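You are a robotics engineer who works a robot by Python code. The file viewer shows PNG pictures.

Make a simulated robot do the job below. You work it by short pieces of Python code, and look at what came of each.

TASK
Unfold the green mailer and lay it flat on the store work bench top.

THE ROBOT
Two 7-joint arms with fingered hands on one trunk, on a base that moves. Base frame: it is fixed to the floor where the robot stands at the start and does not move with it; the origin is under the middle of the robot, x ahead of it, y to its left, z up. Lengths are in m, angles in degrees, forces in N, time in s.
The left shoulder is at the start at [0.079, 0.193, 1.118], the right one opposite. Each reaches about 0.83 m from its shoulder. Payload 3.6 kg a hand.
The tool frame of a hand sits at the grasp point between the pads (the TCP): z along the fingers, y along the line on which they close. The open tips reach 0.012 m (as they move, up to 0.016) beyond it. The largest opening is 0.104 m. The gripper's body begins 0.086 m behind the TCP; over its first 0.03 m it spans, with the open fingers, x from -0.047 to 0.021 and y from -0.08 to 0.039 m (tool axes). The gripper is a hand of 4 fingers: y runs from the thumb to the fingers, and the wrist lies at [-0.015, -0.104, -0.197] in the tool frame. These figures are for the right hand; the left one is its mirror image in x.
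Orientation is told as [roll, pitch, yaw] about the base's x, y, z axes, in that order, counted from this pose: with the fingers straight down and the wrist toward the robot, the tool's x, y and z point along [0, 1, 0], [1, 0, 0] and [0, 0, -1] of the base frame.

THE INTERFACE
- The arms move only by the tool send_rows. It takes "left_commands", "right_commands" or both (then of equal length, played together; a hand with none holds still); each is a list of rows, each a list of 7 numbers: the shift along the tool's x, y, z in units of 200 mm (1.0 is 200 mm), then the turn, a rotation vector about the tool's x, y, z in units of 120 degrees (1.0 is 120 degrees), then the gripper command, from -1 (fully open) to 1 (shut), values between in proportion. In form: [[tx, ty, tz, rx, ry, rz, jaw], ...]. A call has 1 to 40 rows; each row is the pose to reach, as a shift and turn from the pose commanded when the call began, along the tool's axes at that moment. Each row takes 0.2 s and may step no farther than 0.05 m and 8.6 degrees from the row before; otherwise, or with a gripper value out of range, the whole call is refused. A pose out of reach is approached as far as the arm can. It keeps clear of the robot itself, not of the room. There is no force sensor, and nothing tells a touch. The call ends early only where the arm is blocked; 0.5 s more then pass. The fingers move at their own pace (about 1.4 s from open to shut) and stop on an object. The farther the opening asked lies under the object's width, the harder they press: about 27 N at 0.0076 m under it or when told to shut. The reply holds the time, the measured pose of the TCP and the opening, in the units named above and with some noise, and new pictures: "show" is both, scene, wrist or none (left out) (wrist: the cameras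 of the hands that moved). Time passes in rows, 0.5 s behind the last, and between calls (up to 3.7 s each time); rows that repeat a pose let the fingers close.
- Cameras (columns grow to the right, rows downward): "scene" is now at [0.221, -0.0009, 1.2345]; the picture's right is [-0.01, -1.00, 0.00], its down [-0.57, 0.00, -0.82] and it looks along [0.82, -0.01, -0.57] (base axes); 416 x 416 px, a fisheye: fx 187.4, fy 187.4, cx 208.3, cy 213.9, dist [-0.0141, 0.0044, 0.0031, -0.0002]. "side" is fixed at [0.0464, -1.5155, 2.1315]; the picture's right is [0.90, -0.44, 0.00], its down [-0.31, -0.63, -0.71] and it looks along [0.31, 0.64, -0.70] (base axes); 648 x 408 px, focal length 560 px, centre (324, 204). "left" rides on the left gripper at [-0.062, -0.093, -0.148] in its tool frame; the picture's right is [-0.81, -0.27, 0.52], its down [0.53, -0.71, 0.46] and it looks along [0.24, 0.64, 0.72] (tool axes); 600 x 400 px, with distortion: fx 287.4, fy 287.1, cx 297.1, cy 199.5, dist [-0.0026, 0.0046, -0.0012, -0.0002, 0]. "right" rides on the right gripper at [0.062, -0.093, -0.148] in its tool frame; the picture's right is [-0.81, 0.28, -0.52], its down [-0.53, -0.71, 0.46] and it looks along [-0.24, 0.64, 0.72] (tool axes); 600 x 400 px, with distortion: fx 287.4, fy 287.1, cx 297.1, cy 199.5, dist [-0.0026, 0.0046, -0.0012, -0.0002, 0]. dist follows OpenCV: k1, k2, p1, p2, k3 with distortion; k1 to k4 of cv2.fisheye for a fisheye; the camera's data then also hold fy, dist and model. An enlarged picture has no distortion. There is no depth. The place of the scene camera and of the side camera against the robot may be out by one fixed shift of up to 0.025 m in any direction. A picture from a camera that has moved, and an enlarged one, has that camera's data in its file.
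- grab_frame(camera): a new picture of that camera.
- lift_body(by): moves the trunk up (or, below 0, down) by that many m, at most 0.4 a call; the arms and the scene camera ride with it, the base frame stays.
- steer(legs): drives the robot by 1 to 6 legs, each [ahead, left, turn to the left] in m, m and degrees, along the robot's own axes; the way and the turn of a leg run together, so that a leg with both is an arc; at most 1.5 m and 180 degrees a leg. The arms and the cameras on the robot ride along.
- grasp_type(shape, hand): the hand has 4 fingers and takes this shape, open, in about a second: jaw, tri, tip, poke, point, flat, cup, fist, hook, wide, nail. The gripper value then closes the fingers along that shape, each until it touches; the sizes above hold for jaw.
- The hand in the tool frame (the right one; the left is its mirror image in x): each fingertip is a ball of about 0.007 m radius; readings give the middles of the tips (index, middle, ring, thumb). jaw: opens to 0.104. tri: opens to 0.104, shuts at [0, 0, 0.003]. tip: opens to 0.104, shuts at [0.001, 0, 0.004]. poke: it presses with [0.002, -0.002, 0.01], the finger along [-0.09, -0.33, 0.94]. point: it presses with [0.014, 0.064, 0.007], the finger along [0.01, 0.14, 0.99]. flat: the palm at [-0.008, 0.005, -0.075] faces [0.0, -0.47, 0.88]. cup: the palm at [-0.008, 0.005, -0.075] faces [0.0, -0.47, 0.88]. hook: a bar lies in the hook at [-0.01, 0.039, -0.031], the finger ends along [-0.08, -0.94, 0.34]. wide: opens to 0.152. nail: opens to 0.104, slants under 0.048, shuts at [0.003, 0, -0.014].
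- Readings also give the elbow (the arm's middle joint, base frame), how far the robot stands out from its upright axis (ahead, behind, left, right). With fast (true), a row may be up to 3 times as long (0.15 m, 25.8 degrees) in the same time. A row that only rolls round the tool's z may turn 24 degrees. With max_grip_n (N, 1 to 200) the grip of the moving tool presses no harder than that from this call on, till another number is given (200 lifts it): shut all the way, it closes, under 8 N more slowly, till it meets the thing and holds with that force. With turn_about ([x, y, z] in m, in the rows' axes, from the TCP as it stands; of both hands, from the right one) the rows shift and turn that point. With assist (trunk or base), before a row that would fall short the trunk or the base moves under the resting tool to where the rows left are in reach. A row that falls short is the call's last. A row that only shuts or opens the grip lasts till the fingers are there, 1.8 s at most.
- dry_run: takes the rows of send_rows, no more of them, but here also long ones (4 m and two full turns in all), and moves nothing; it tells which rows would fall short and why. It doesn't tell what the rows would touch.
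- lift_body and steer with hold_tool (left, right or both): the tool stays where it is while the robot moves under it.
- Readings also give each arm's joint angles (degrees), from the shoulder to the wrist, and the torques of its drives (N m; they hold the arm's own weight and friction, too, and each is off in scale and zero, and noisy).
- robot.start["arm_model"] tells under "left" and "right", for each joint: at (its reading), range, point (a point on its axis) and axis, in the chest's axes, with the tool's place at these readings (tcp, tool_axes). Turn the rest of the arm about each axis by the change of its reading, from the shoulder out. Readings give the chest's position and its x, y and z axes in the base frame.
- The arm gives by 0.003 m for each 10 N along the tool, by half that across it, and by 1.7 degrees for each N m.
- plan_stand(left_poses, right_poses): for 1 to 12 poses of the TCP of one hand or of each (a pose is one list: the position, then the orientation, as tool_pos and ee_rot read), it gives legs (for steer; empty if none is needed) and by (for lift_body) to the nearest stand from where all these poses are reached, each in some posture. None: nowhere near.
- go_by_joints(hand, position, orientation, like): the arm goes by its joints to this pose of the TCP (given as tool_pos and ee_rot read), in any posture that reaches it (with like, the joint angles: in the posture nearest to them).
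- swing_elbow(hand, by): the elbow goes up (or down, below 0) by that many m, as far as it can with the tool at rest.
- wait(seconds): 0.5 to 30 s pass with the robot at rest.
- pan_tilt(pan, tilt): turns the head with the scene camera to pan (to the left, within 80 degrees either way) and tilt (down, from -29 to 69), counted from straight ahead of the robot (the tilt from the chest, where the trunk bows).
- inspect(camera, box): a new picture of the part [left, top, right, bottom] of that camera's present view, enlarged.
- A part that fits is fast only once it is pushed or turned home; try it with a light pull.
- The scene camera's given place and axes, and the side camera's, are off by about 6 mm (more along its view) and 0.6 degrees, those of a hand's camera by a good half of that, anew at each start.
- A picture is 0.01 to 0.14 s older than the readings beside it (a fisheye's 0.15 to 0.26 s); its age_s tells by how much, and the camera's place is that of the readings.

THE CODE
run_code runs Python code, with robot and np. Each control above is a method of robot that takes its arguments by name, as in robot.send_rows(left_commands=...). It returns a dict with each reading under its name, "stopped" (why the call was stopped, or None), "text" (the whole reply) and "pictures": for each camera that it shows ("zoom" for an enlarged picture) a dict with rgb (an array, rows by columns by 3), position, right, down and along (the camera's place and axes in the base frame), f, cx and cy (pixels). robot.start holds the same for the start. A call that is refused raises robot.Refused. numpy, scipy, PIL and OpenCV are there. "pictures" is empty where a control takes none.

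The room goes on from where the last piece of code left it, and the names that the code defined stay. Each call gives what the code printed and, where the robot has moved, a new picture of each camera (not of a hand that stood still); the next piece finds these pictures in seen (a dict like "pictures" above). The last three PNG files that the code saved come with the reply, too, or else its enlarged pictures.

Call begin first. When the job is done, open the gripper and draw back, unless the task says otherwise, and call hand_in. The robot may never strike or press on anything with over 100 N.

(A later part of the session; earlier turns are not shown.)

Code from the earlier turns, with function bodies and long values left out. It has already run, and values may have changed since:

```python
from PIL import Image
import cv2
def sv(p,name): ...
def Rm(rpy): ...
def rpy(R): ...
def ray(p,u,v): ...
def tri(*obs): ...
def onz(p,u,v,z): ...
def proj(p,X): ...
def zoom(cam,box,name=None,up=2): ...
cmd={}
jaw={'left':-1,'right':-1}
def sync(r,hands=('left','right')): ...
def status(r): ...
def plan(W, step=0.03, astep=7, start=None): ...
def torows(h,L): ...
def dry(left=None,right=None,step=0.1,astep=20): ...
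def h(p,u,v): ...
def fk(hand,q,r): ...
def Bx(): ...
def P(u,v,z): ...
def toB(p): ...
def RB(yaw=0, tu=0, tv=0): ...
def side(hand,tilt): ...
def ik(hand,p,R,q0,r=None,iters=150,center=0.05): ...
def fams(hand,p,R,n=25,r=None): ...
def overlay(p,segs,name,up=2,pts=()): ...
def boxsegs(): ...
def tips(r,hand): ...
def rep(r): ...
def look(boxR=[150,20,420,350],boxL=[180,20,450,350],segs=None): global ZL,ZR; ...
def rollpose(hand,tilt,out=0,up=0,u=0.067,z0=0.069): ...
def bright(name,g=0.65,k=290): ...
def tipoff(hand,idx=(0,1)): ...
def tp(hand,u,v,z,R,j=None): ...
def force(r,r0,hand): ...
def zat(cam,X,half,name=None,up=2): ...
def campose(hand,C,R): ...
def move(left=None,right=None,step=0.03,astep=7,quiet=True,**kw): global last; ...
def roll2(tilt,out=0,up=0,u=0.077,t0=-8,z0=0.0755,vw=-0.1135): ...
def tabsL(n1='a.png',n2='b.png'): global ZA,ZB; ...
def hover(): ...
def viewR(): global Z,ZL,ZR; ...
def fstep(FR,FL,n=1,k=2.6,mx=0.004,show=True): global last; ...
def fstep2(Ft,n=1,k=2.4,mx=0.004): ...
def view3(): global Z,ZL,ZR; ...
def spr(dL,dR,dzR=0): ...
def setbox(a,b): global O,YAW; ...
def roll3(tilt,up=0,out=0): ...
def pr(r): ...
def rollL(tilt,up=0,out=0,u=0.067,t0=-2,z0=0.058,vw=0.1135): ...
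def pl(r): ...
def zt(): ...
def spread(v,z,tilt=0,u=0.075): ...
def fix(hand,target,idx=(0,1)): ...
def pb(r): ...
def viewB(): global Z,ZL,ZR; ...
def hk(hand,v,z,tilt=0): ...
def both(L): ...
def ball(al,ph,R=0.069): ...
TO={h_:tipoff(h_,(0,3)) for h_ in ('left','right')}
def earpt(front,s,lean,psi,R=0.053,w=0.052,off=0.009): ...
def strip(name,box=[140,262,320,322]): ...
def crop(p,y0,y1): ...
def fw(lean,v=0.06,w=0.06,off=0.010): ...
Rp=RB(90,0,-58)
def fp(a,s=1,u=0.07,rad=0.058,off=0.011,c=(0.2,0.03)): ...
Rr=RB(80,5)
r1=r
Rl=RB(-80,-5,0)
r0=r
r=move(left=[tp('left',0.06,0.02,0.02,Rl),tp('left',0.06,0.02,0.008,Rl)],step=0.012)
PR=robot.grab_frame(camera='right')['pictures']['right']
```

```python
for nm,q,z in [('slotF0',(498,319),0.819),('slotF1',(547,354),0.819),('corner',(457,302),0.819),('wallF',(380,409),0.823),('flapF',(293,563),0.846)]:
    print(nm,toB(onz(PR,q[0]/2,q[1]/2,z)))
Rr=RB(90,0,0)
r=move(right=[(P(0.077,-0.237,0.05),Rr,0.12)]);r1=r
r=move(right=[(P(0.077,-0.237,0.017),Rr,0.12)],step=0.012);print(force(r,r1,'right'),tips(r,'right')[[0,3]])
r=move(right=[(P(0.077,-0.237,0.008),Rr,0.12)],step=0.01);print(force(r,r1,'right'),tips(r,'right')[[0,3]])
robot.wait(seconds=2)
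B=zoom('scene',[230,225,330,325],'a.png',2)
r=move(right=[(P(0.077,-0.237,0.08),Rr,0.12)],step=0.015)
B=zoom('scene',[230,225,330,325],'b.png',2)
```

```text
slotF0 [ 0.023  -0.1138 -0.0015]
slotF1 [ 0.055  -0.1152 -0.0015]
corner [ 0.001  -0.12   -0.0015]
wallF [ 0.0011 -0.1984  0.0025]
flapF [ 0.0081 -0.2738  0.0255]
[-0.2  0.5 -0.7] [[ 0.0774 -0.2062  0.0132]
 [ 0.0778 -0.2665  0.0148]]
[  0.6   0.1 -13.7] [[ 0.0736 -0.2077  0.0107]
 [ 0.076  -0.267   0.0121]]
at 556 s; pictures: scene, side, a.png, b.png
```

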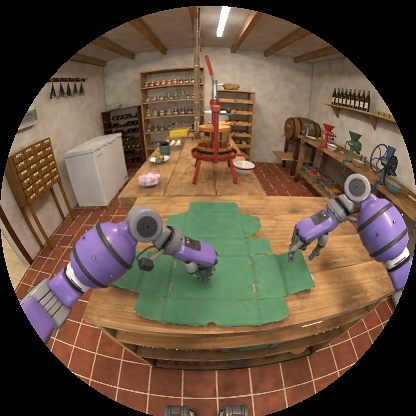

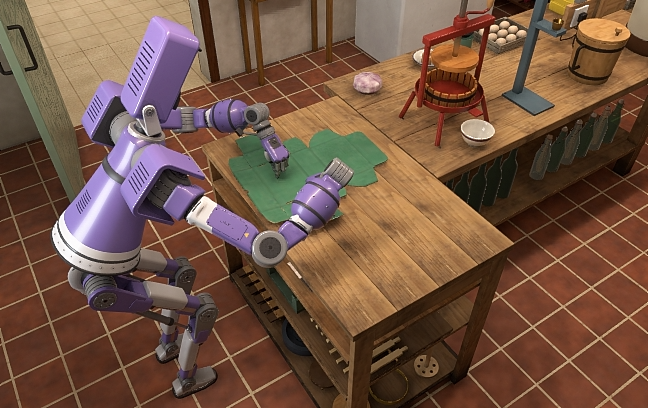

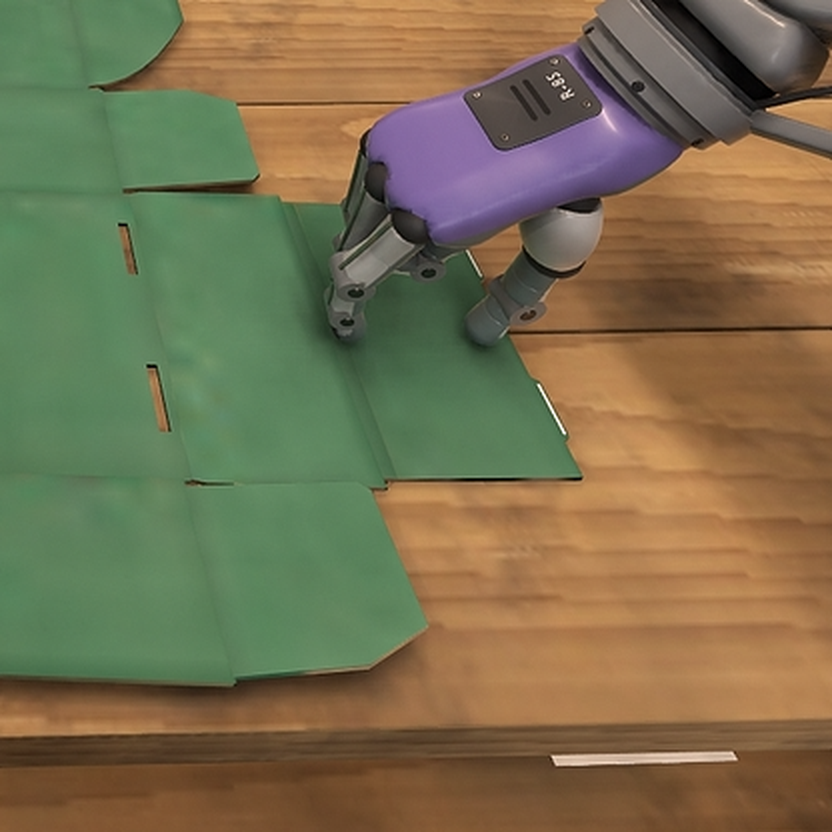

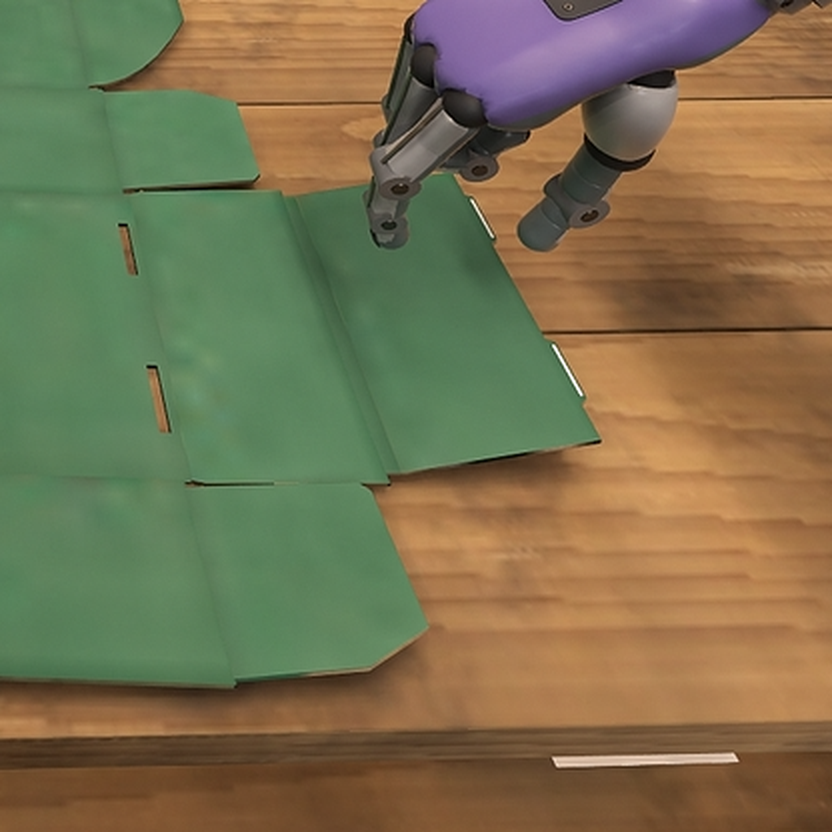

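```python
TO['right']=tipoff('right',(3,));print(TO)
Rr=RB(90,22,0)
arc=[tp('right',0.077,-(0.120+0.143*np.cos(a)),0.002+0.143*np.sin(a),Rr) for a in np.radians([6,11,16,22,28,33,37])]
pre=[tp('right',0.077,-0.302,0.07,Rr),tp('right',0.077,-0.302,0.03,Rr),tp('right',0.077,-0.30,0.0095,Rr)]
d=dry(right=pre+arc)
if 'every row is in reach' in d['text']:
    r=move(right=pre[:2]);r1=r
    r=move(right=pre[2:],step=0.01);print(force(r,r1,'right'),tips(r,'right')[[0,3]])
    r=move(right=[tp('right',0.077,-0.280,0.0095,Rr)],step=0.008);print(force(r,r1,'right'),tips(r,'right')[[0,3]])
    B=zoom('scene',[240,225,340,325],'b.png',2)
```

```text
{'left': array([-0.0009 , -0.0036 ,  0.00375]), 'right': array([-0.0004, -0.0307,  0.0028])}
every row is in reach
right fingertips at the last pose, as now bent (base frame): [[0.564, -0.305, 0.929], [0.578, -0.355, 0.964], [0.594, -0.359, 0.971], [0.569, -0.362, 0.908]]
[-0.2  1.4 -1.2] [[ 0.0739 -0.2427  0.0304]
 [ 0.0749 -0.2997  0.0089]]
[-0.4  1.7 -1.3] [[ 0.076  -0.2225  0.0309]
 [ 0.077  -0.2795  0.0094]]
at 560 s; pictures: scene, right, side, b.png
```

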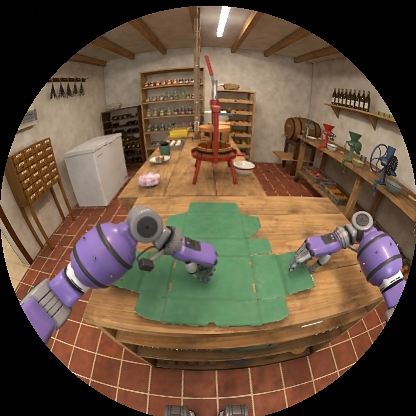

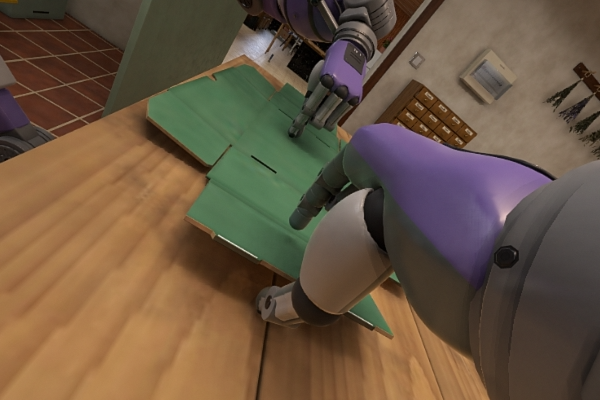

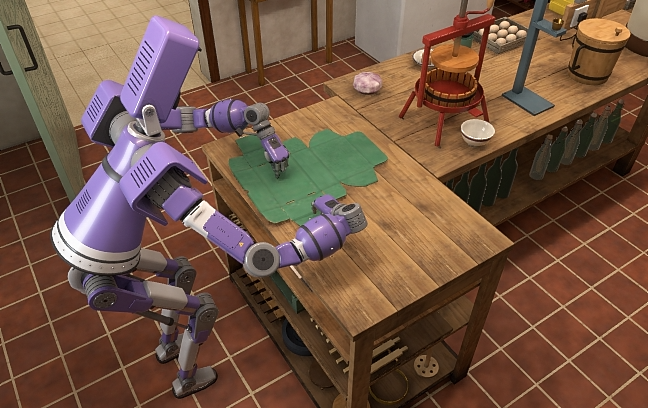

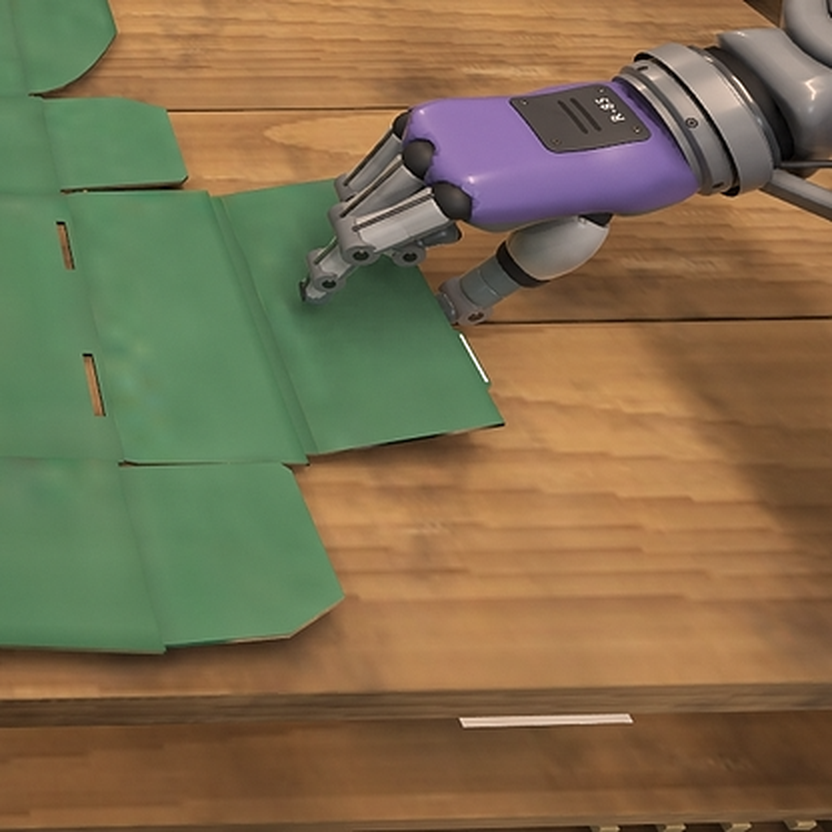

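```python
r=move(right=[tp('right',0.077,-0.269,0.011,Rr)]+arc,step=0.012);print(force(r,r1,'right'),tips(r,'right')[[0,3]])
r=move(left=[tp('left',0.06,0.02,0.03,Rl),tp('left',0.05,0.01,0.09,Rl)],step=0.02)
r=robot.grasp_type(shape='poke',hand='left');jaw['left']=-1;last=r;sync(r,['left'])
r=move(left=[(cmd['left'][0],cmd['left'][1],1.0)]);print(r['left_fingertips'])
TO['left']=tipoff('left',(0,))
Rp=RB(-90,0,-58)
w=[tp('left',-0.03,-0.11,0.095,RB(-90,0,-50)),tp('left',-0.035,-0.198,0.06,Rp)]
d=dry(left=w+[tp('left',0.012,-0.192,0.013,Rp)])
if 'every row is in reach' in d['text']:
    r=move(left=w);status(r);print(tips(r,'left'))
A1=zat('side',P(0.03,-0.15,0.03),65,'b.png',2)
B=zoom('scene',[220,215,330,325],'a.png',2)
```

```text
[0.6 1.8 0.2] [[ 0.0745 -0.1777  0.1087]
 [ 0.0755 -0.2347  0.0872]]
[[-0.0015, 0.0004, 0.0028], [0.0094, -0.0034, -0.0471], [0.0253, -0.0063, -0.0561], [-0.0061, -0.0032, -0.0408]]
every row is in reach
left fingertips at the last pose, as now bent (base frame): [[0.502, -0.326, 0.835], [0.465, -0.324, 0.871], [0.466, -0.321, 0.889], [0.462, -0.325, 0.855]]
t 570.2 stopped None
left [ 0.4562 -0.3349  0.885 ] [ 57.9   0.  -85.3] gap 0.0 err [ 1.8 -0.8  1.7] q [79.8, -0.5, -88.1, 118.4, -5.4, -79.9, -7.0]
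right [ 0.5667 -0.3352  0.9213] [  0.1 -21.6  94.5] gap 0.0471 err [-1.2 -0.6 -1.4] q [70.1, 48.2, -18.6, 85.3, 110.6, -92.0, -65.8]
[[-0.034  -0.1983  0.0603]
 [-0.0698 -0.1953  0.0975]
 [-0.069  -0.1924  0.1157]
 [-0.0727 -0.1955  0.081 ]]
at 570 s; pictures: scene, right, left, side, b.png, a.png
```

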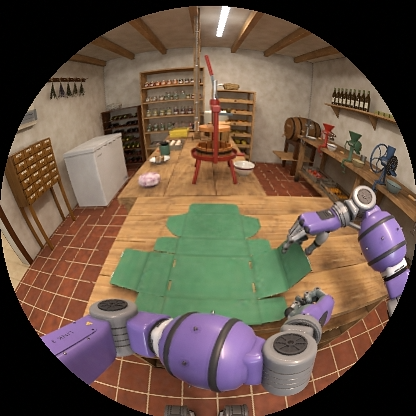

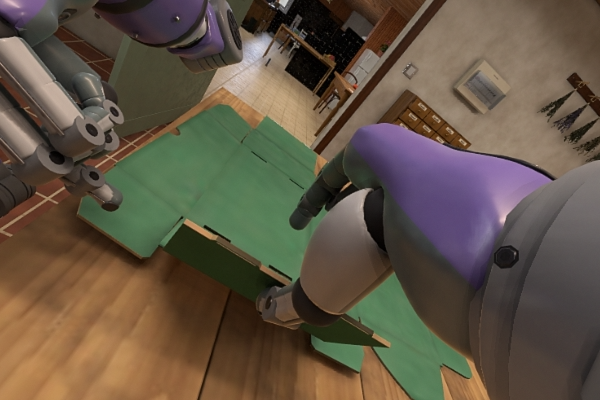

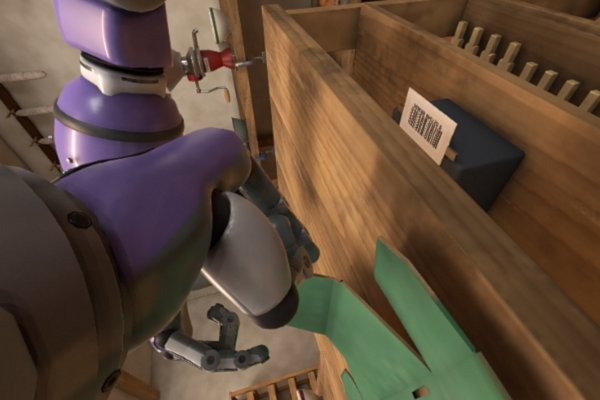

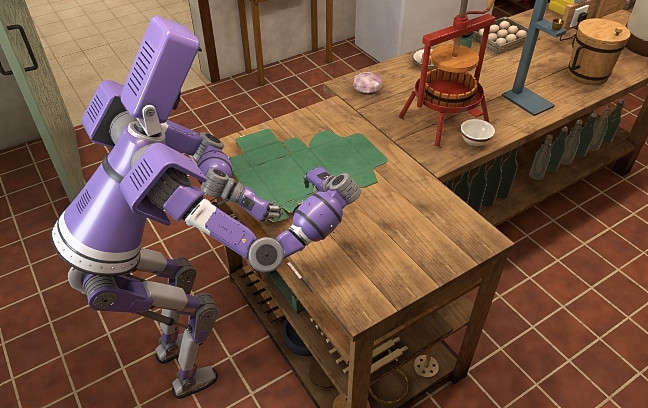

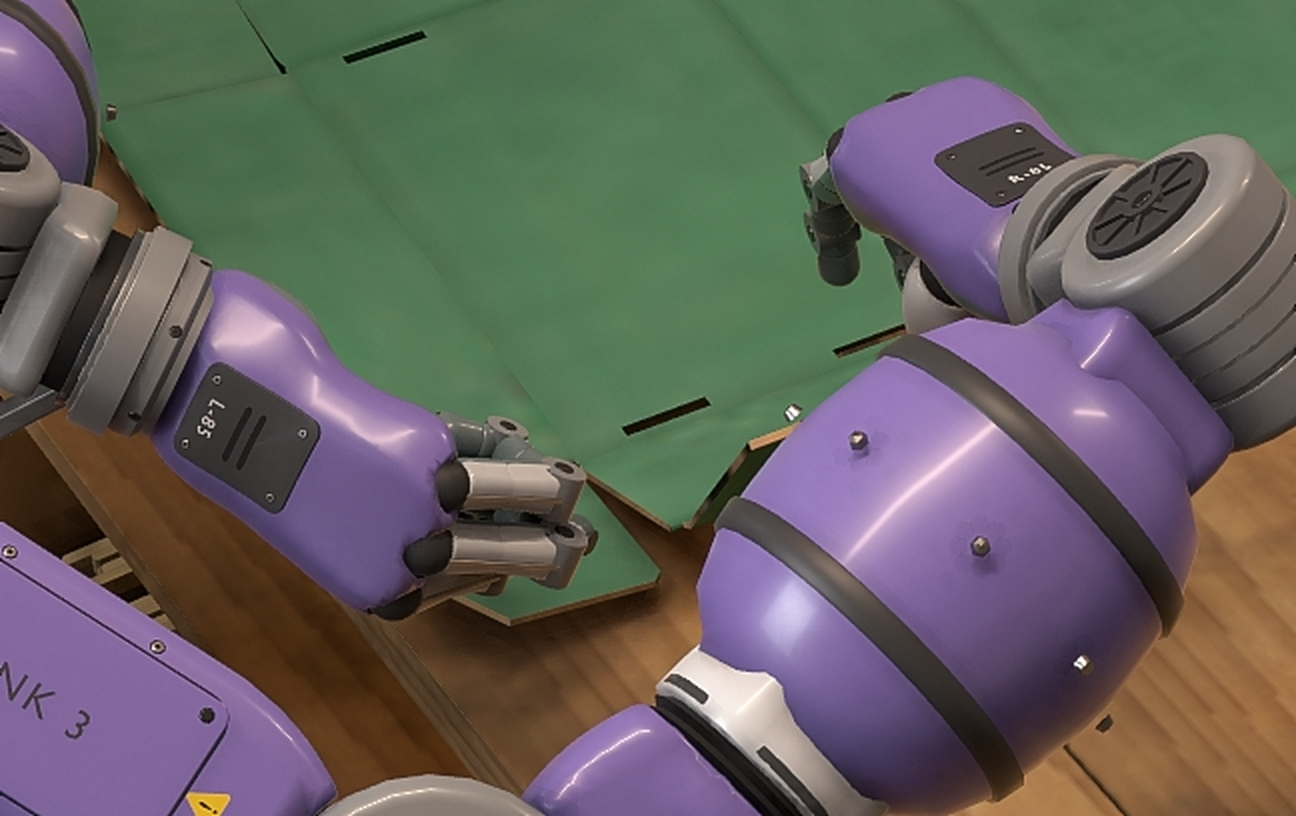

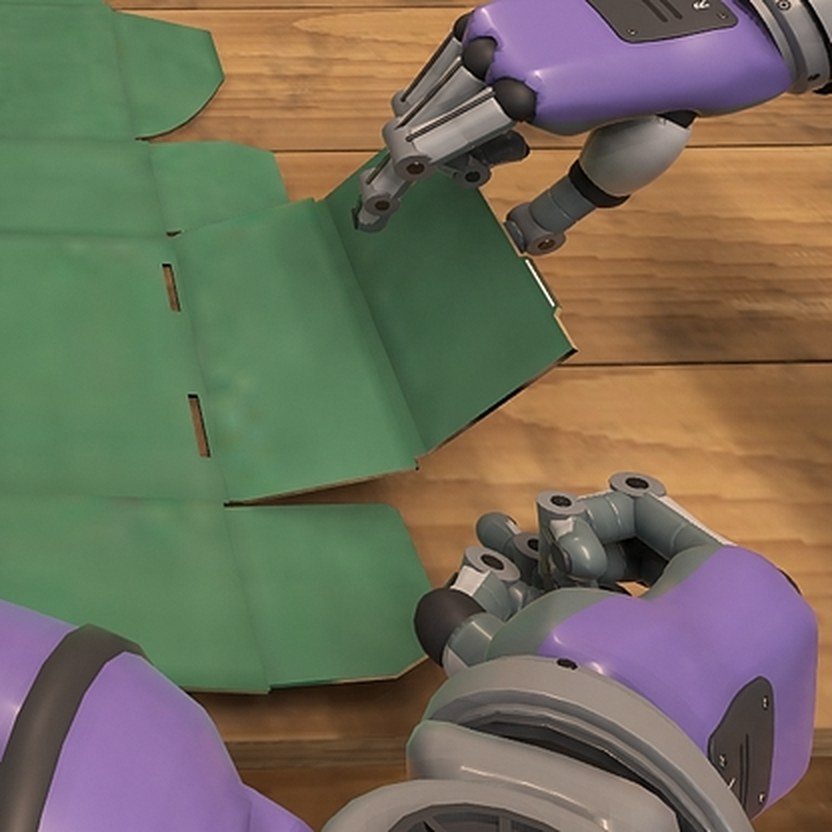

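```python
r=move(left=[tp('left',-0.018,-0.199,0.026,Rp)],step=0.015);r0=r
r=move(left=[tp('left',-0.002,-0.198,0.015,Rp),tp('left',0.012,-0.193,0.013,Rp)],step=0.008);print(force(r,r0,'left'),tips(r,'left')[0])
p=robot.grab_frame(camera='right')['pictures']['right']
Image.fromarray(cv2.resize(p['rgb'],None,fx=2,fy=2,interpolation=cv2.INTER_CUBIC)).save('c.png')
r=move(right=[tp('right',0.077,-0.246,0.078,Rr),tp('right',0.077,-0.276,0.085,Rr),tp('right',0.085,-0.296,0.125,Rr),tp('right',0.085,-0.29,0.15,Rr)],step=0.015)
B=zoom('scene',[220,215,330,325],'a.png',2)
```

```text
[ 2.1 -1.7 -1.1] [ 0.0112 -0.193   0.0135]
at 575 s; pictures: scene, right, left, side, c.png, a.png
```

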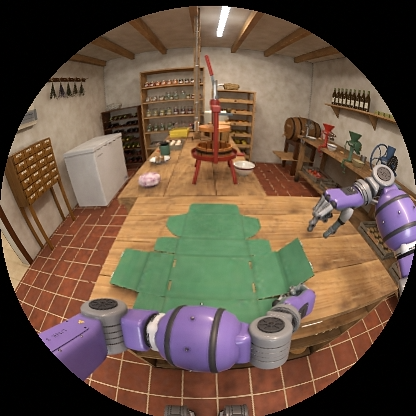

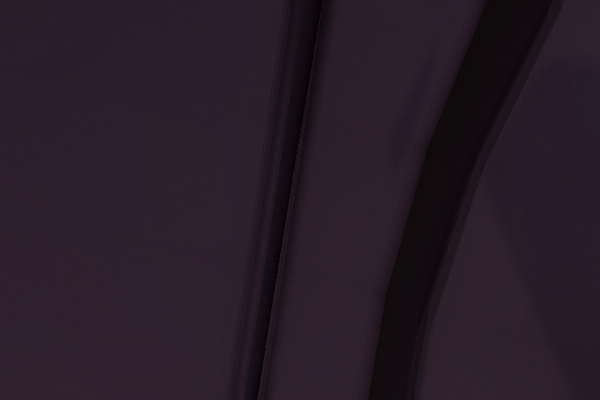

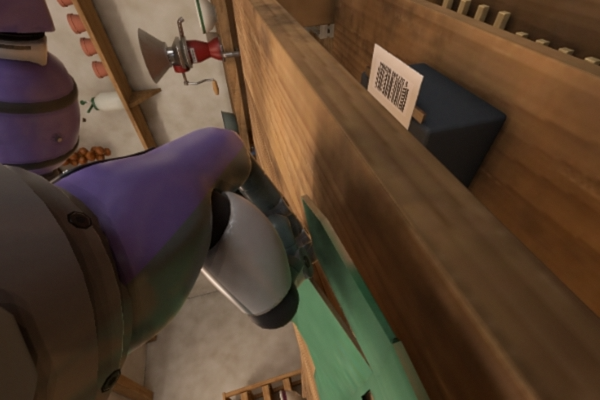

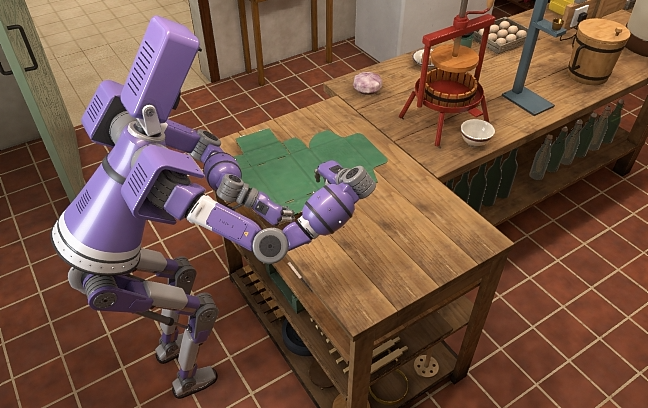

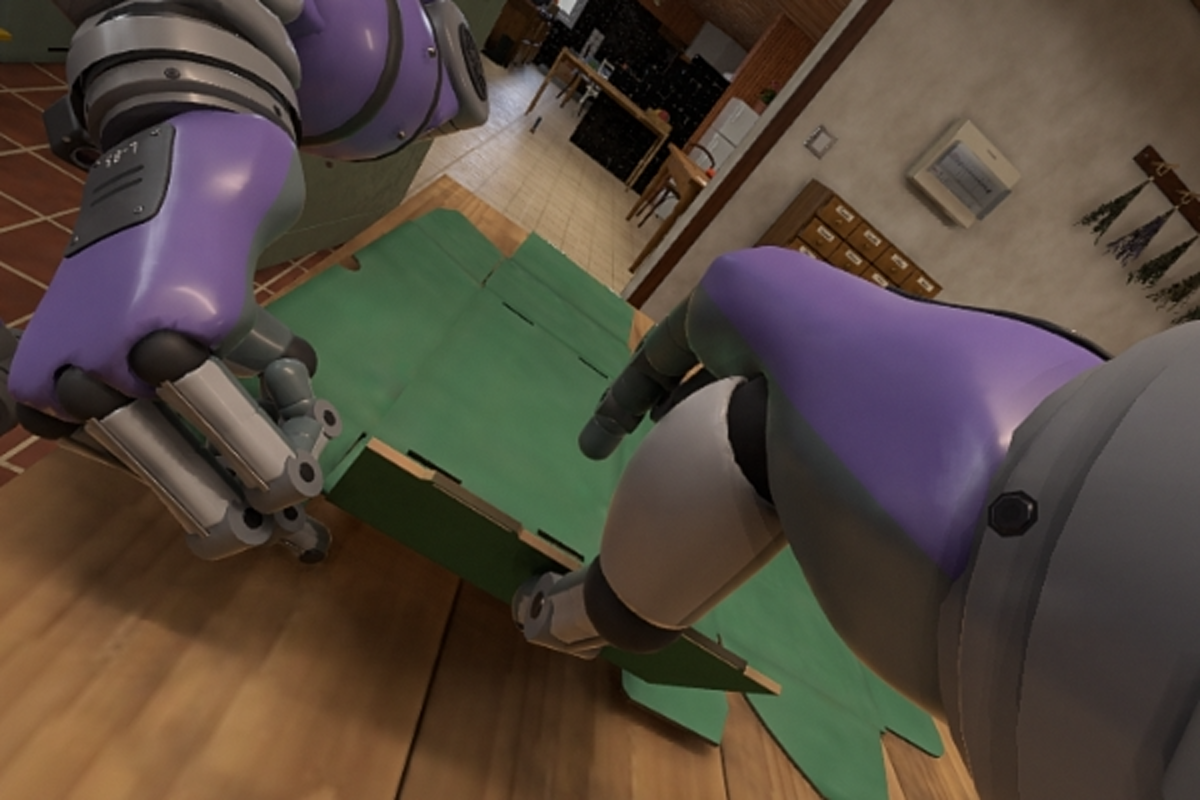

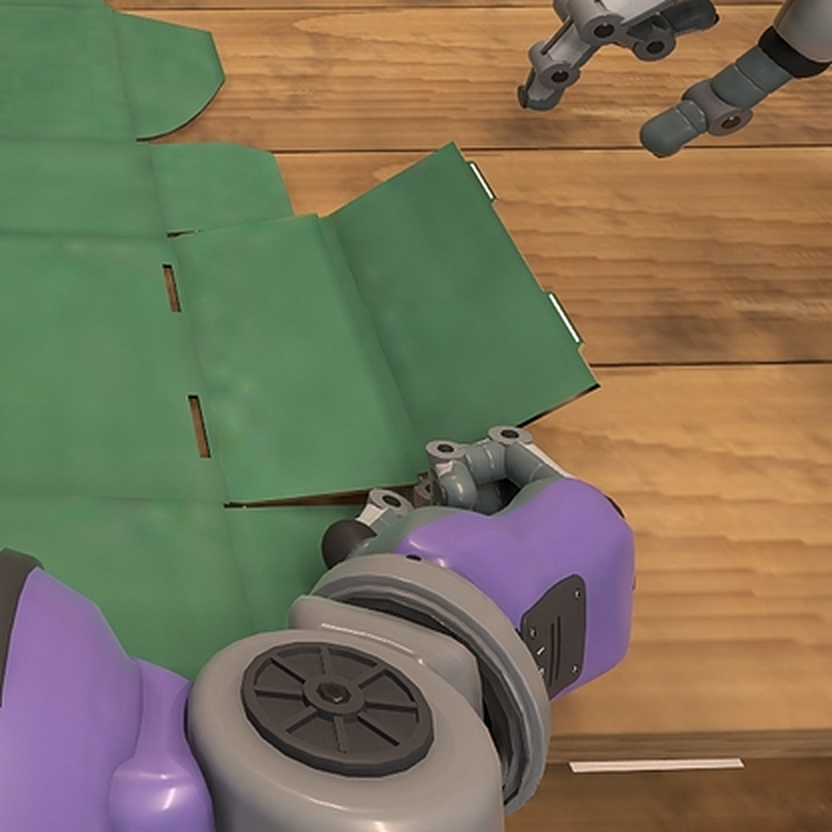

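```python
Rr=RB(85,5,15)
r=move(right=[(P(0.06,-0.23,0.15),Rr,0.12)]);r=move(right=[(P(0.06,-0.23,0.15),Rr,1.0)])
TO['right']=tipoff('right',(0,3));print(TO)
w=[tp('right',*fp(a,-1,0.042),Rr) for a in (65,55,45,35,25,15)]+[tp('right',0.035,-0.261,0.045,Rr),tp('right',0.034,-0.263,0.026,Rr)]
d=dry(right=w)
if 'every row is in reach' in d['text']:
    r=move(right=w[:1],step=0.02);r1=r
    r=move(right=w[1:],step=0.012);print(force(r,r1,'right'),tips(r,'right')[[0,3]])
B=zoom('scene',[220,215,330,325],'a.png',2)
p=robot.grab_frame(camera='right')['pictures']['right']
Image.fromarray(cv2.resize(p['rgb'],None,fx=2,fy=2,interpolation=cv2.INTER_CUBIC)).save('c.png')
```

```text
{'left': array([-0.0015,  0.0004,  0.0028]), 'right': array([ 0.0012 , -0.00125,  0.00425])}
every row is in reach
right fingertips at the last pose, as now bent (base frame): [[0.528, -0.389, 0.847], [0.553, -0.4, 0.894], [0.57, -0.404, 0.898], [0.53, -0.399, 0.847]]
[-0.2 -0.2 -1.4] [[ 0.0319 -0.2588  0.0273]
 [ 0.0354 -0.268   0.0275]]
at 583 s; pictures: scene, right, side, a.png, c.png
```

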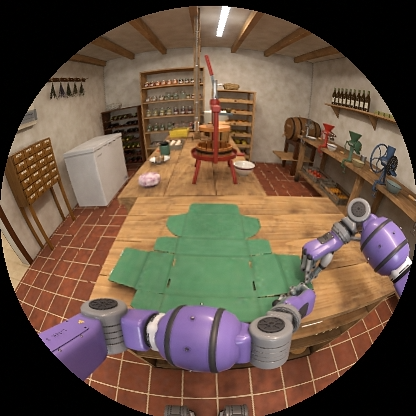

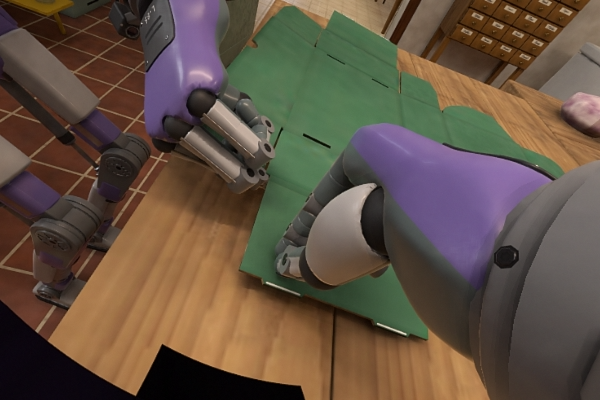

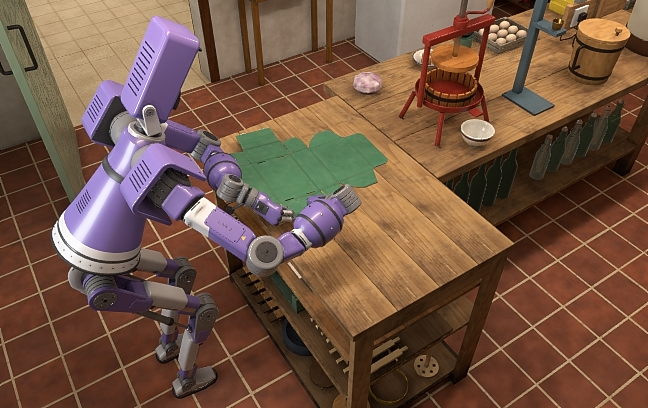

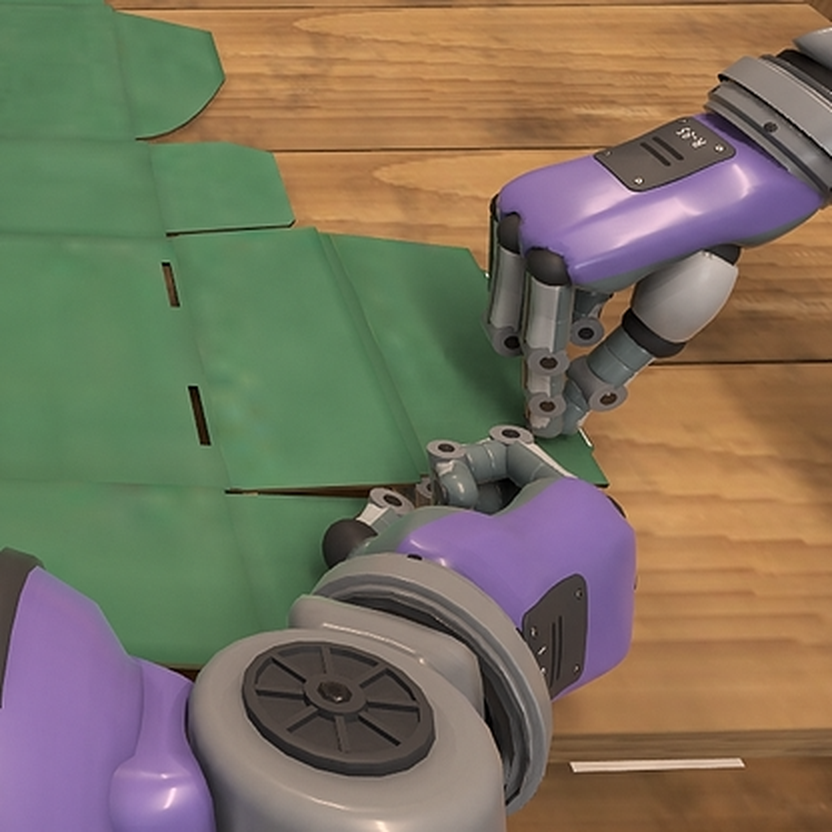

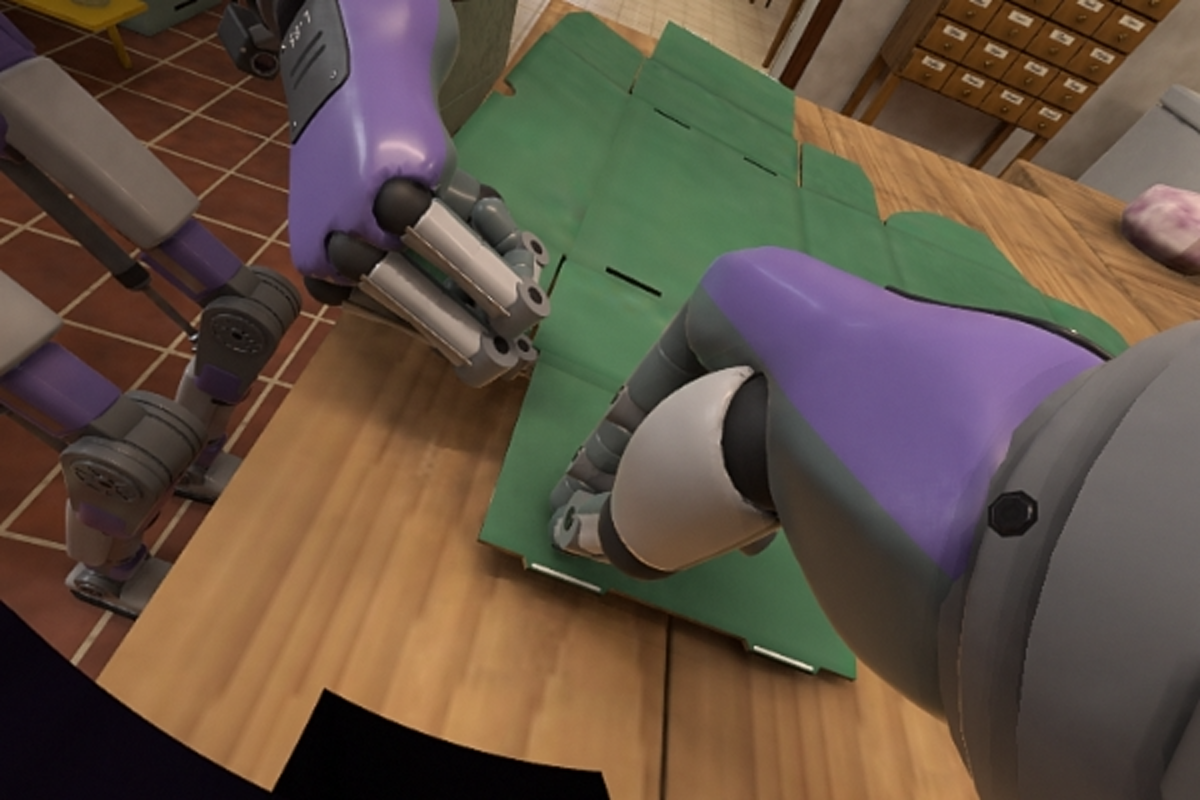

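```python
r=move(right=[tp('right',0.034,-0.263,0.017,Rr)],step=0.008);print(force(r,r1,'right'),tips(r,'right')[[0,3]])
robot.wait(seconds=2)
B=zoom('scene',[220,215,330,325],'a.png',2)
r=move(right=[tp('right',0.037,-0.263,0.05,Rr),tp('right',0.08,-0.25,0.10,RB(85,5,5))],step=0.015)
r=move(left=[tp('left',-0.005,-0.197,0.018,Rp),tp('left',-0.025,-0.202,0.036,Rp),tp('left',-0.04,-0.20,0.075,Rp)],step=0.01)
B=zoom('scene',[220,215,330,325],'b.png',2)
p=robot.grab_frame(camera='left')['pictures']['left']
Image.fromarray(cv2.resize(np.ascontiguousarray(np.rot90(p['rgb'],-1)),None,fx=2,fy=2,interpolation=cv2.INTER_CUBIC)).save('c.png')
```

```text
[-0.6 -0.7 -2.6] [[ 0.032  -0.2577  0.019 ]
 [ 0.0366 -0.2653  0.0179]]
at 591 s; pictures: scene, right, left, side, a.png, b.png, c.png
```

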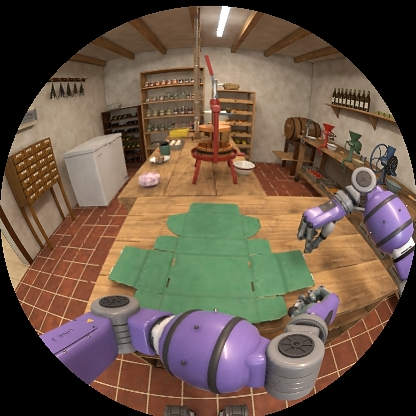

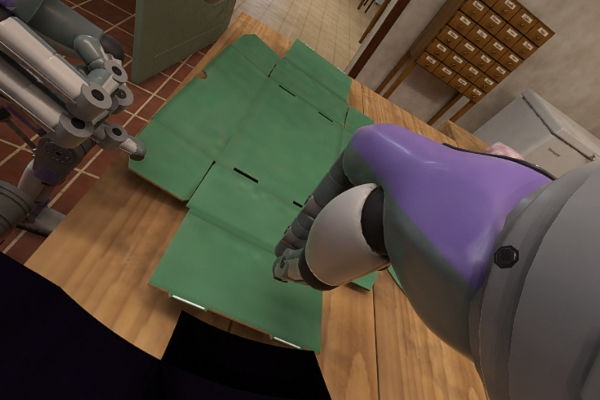

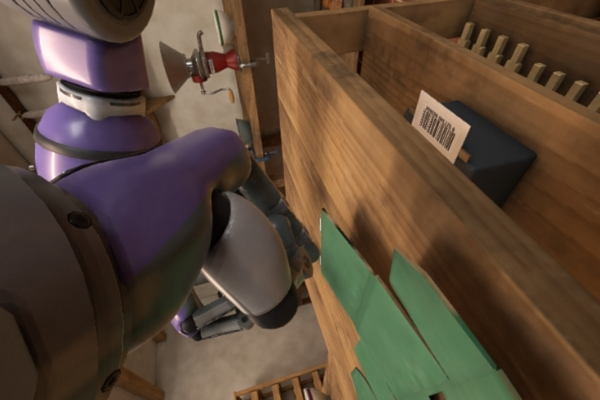

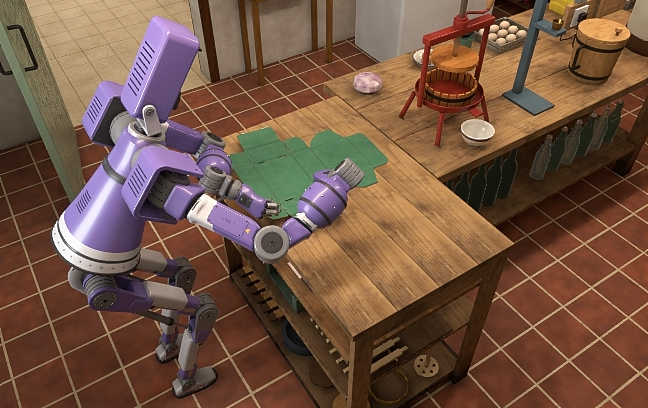

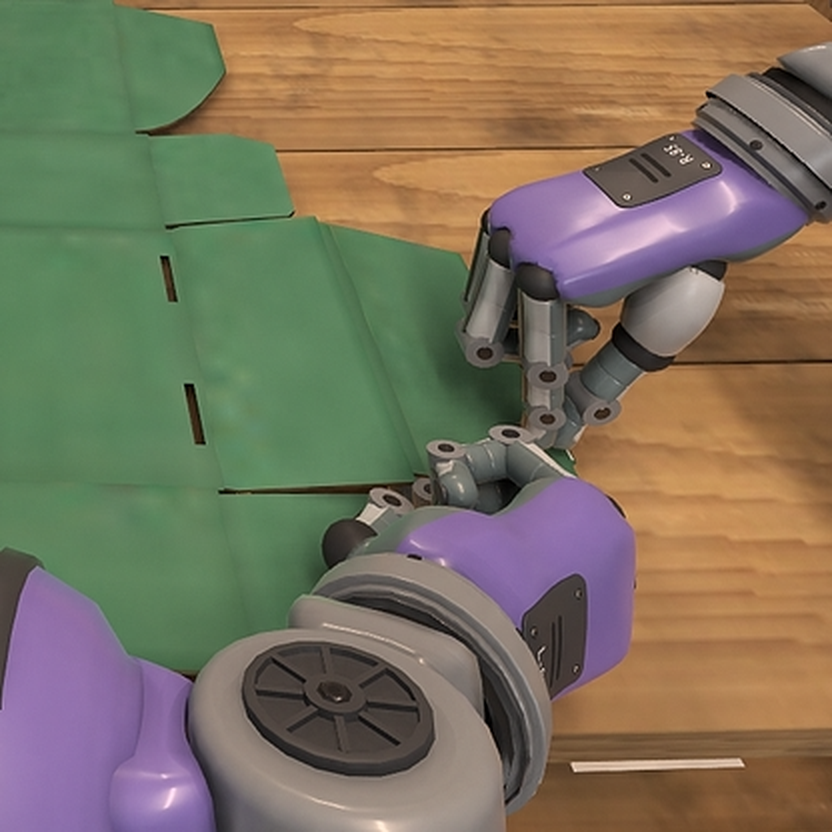

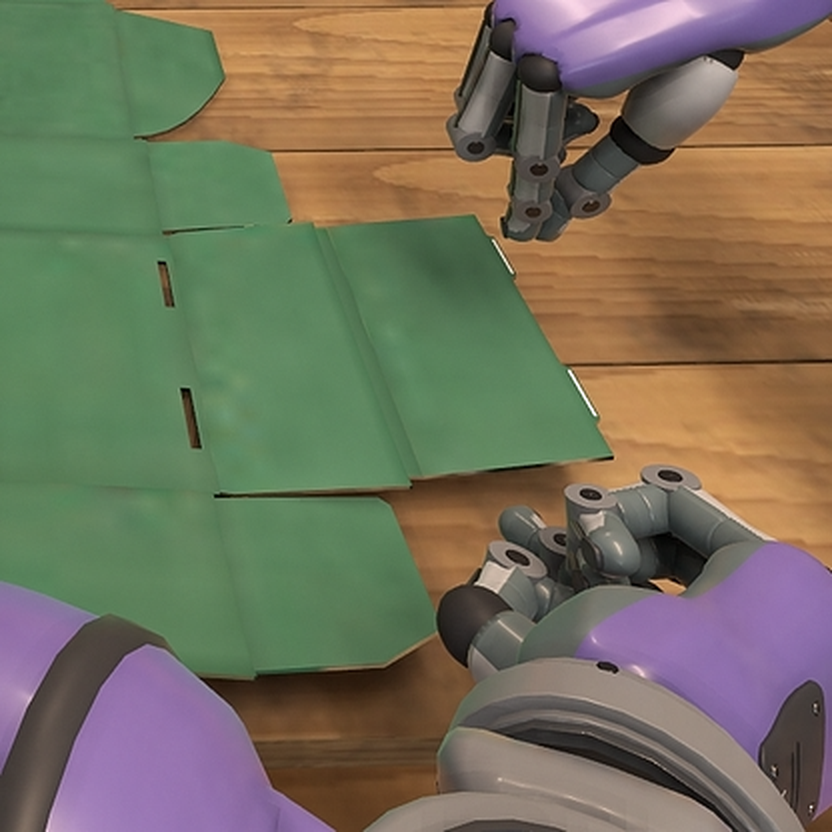

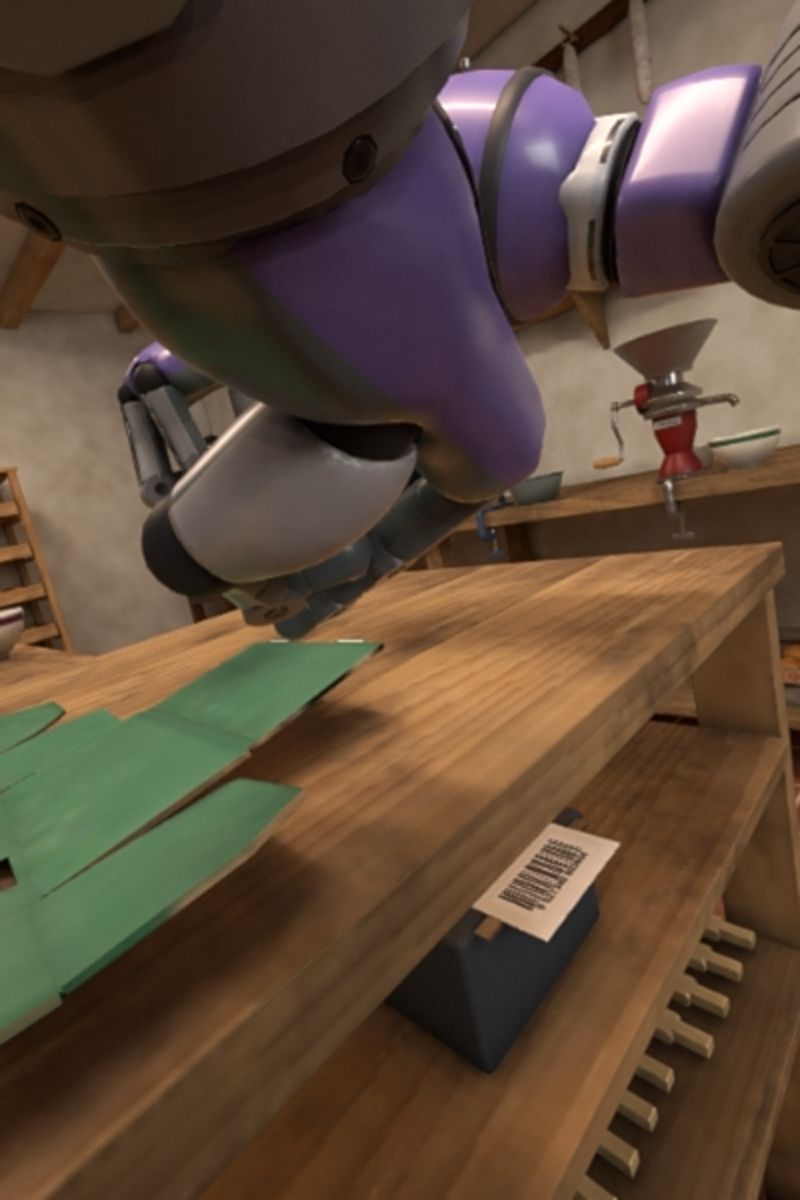

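```python
Rl=RB(-80,-5)
r=move(left=[tp('left',-0.02,-0.09,0.10,RB(-88,0,-35)),tp('left',0.04,0.02,0.06,Rl)]);r0=r
r=move(left=[tp('left',0.04,0.02,0.025,Rl),tp('left',0.04,0.02,0.009,Rl)],step=0.012);print(force(r,r0,'left'),tips(r,'left')[0])
Rr=RB(85,5,3)
r=move(right=[tp('right',0.076,-0.2,0.06,Rr)]);r1=r
r=move(right=[tp('right',0.076,-0.2,0.02,Rr),tp('right',0.076,-0.2,0.007,Rr)],step=0.012);print(force(r,r1,'right'),tips(r,'right')[[0,3]])
robot.wait(seconds=2)
B=zoom('scene',[220,215,330,325],'a.png',2)
r=move(right=[tp('right',0.076,-0.2,0.10,Rr)],step=0.015)
robot.wait(seconds=1)
B=zoom('scene',[220,215,330,325],'b.png',2)
PR=robot.grab_frame(camera='right')['pictures']['right']
Image.fromarray(cv2.resize(PR['rgb'],None,fx=2,fy=2,interpolation=cv2.INTER_CUBIC)).save('c.png')
```

```text
[-0.6 -0.1 -0.6] [0.0369 0.0202 0.0103]
[ -0.7   2.3 -10.9] [[ 0.0757 -0.1983  0.0128]
 [ 0.0794 -0.2083  0.0107]]
at 607 s; pictures: scene, right, left, side, a.png, b.png, c.png
```

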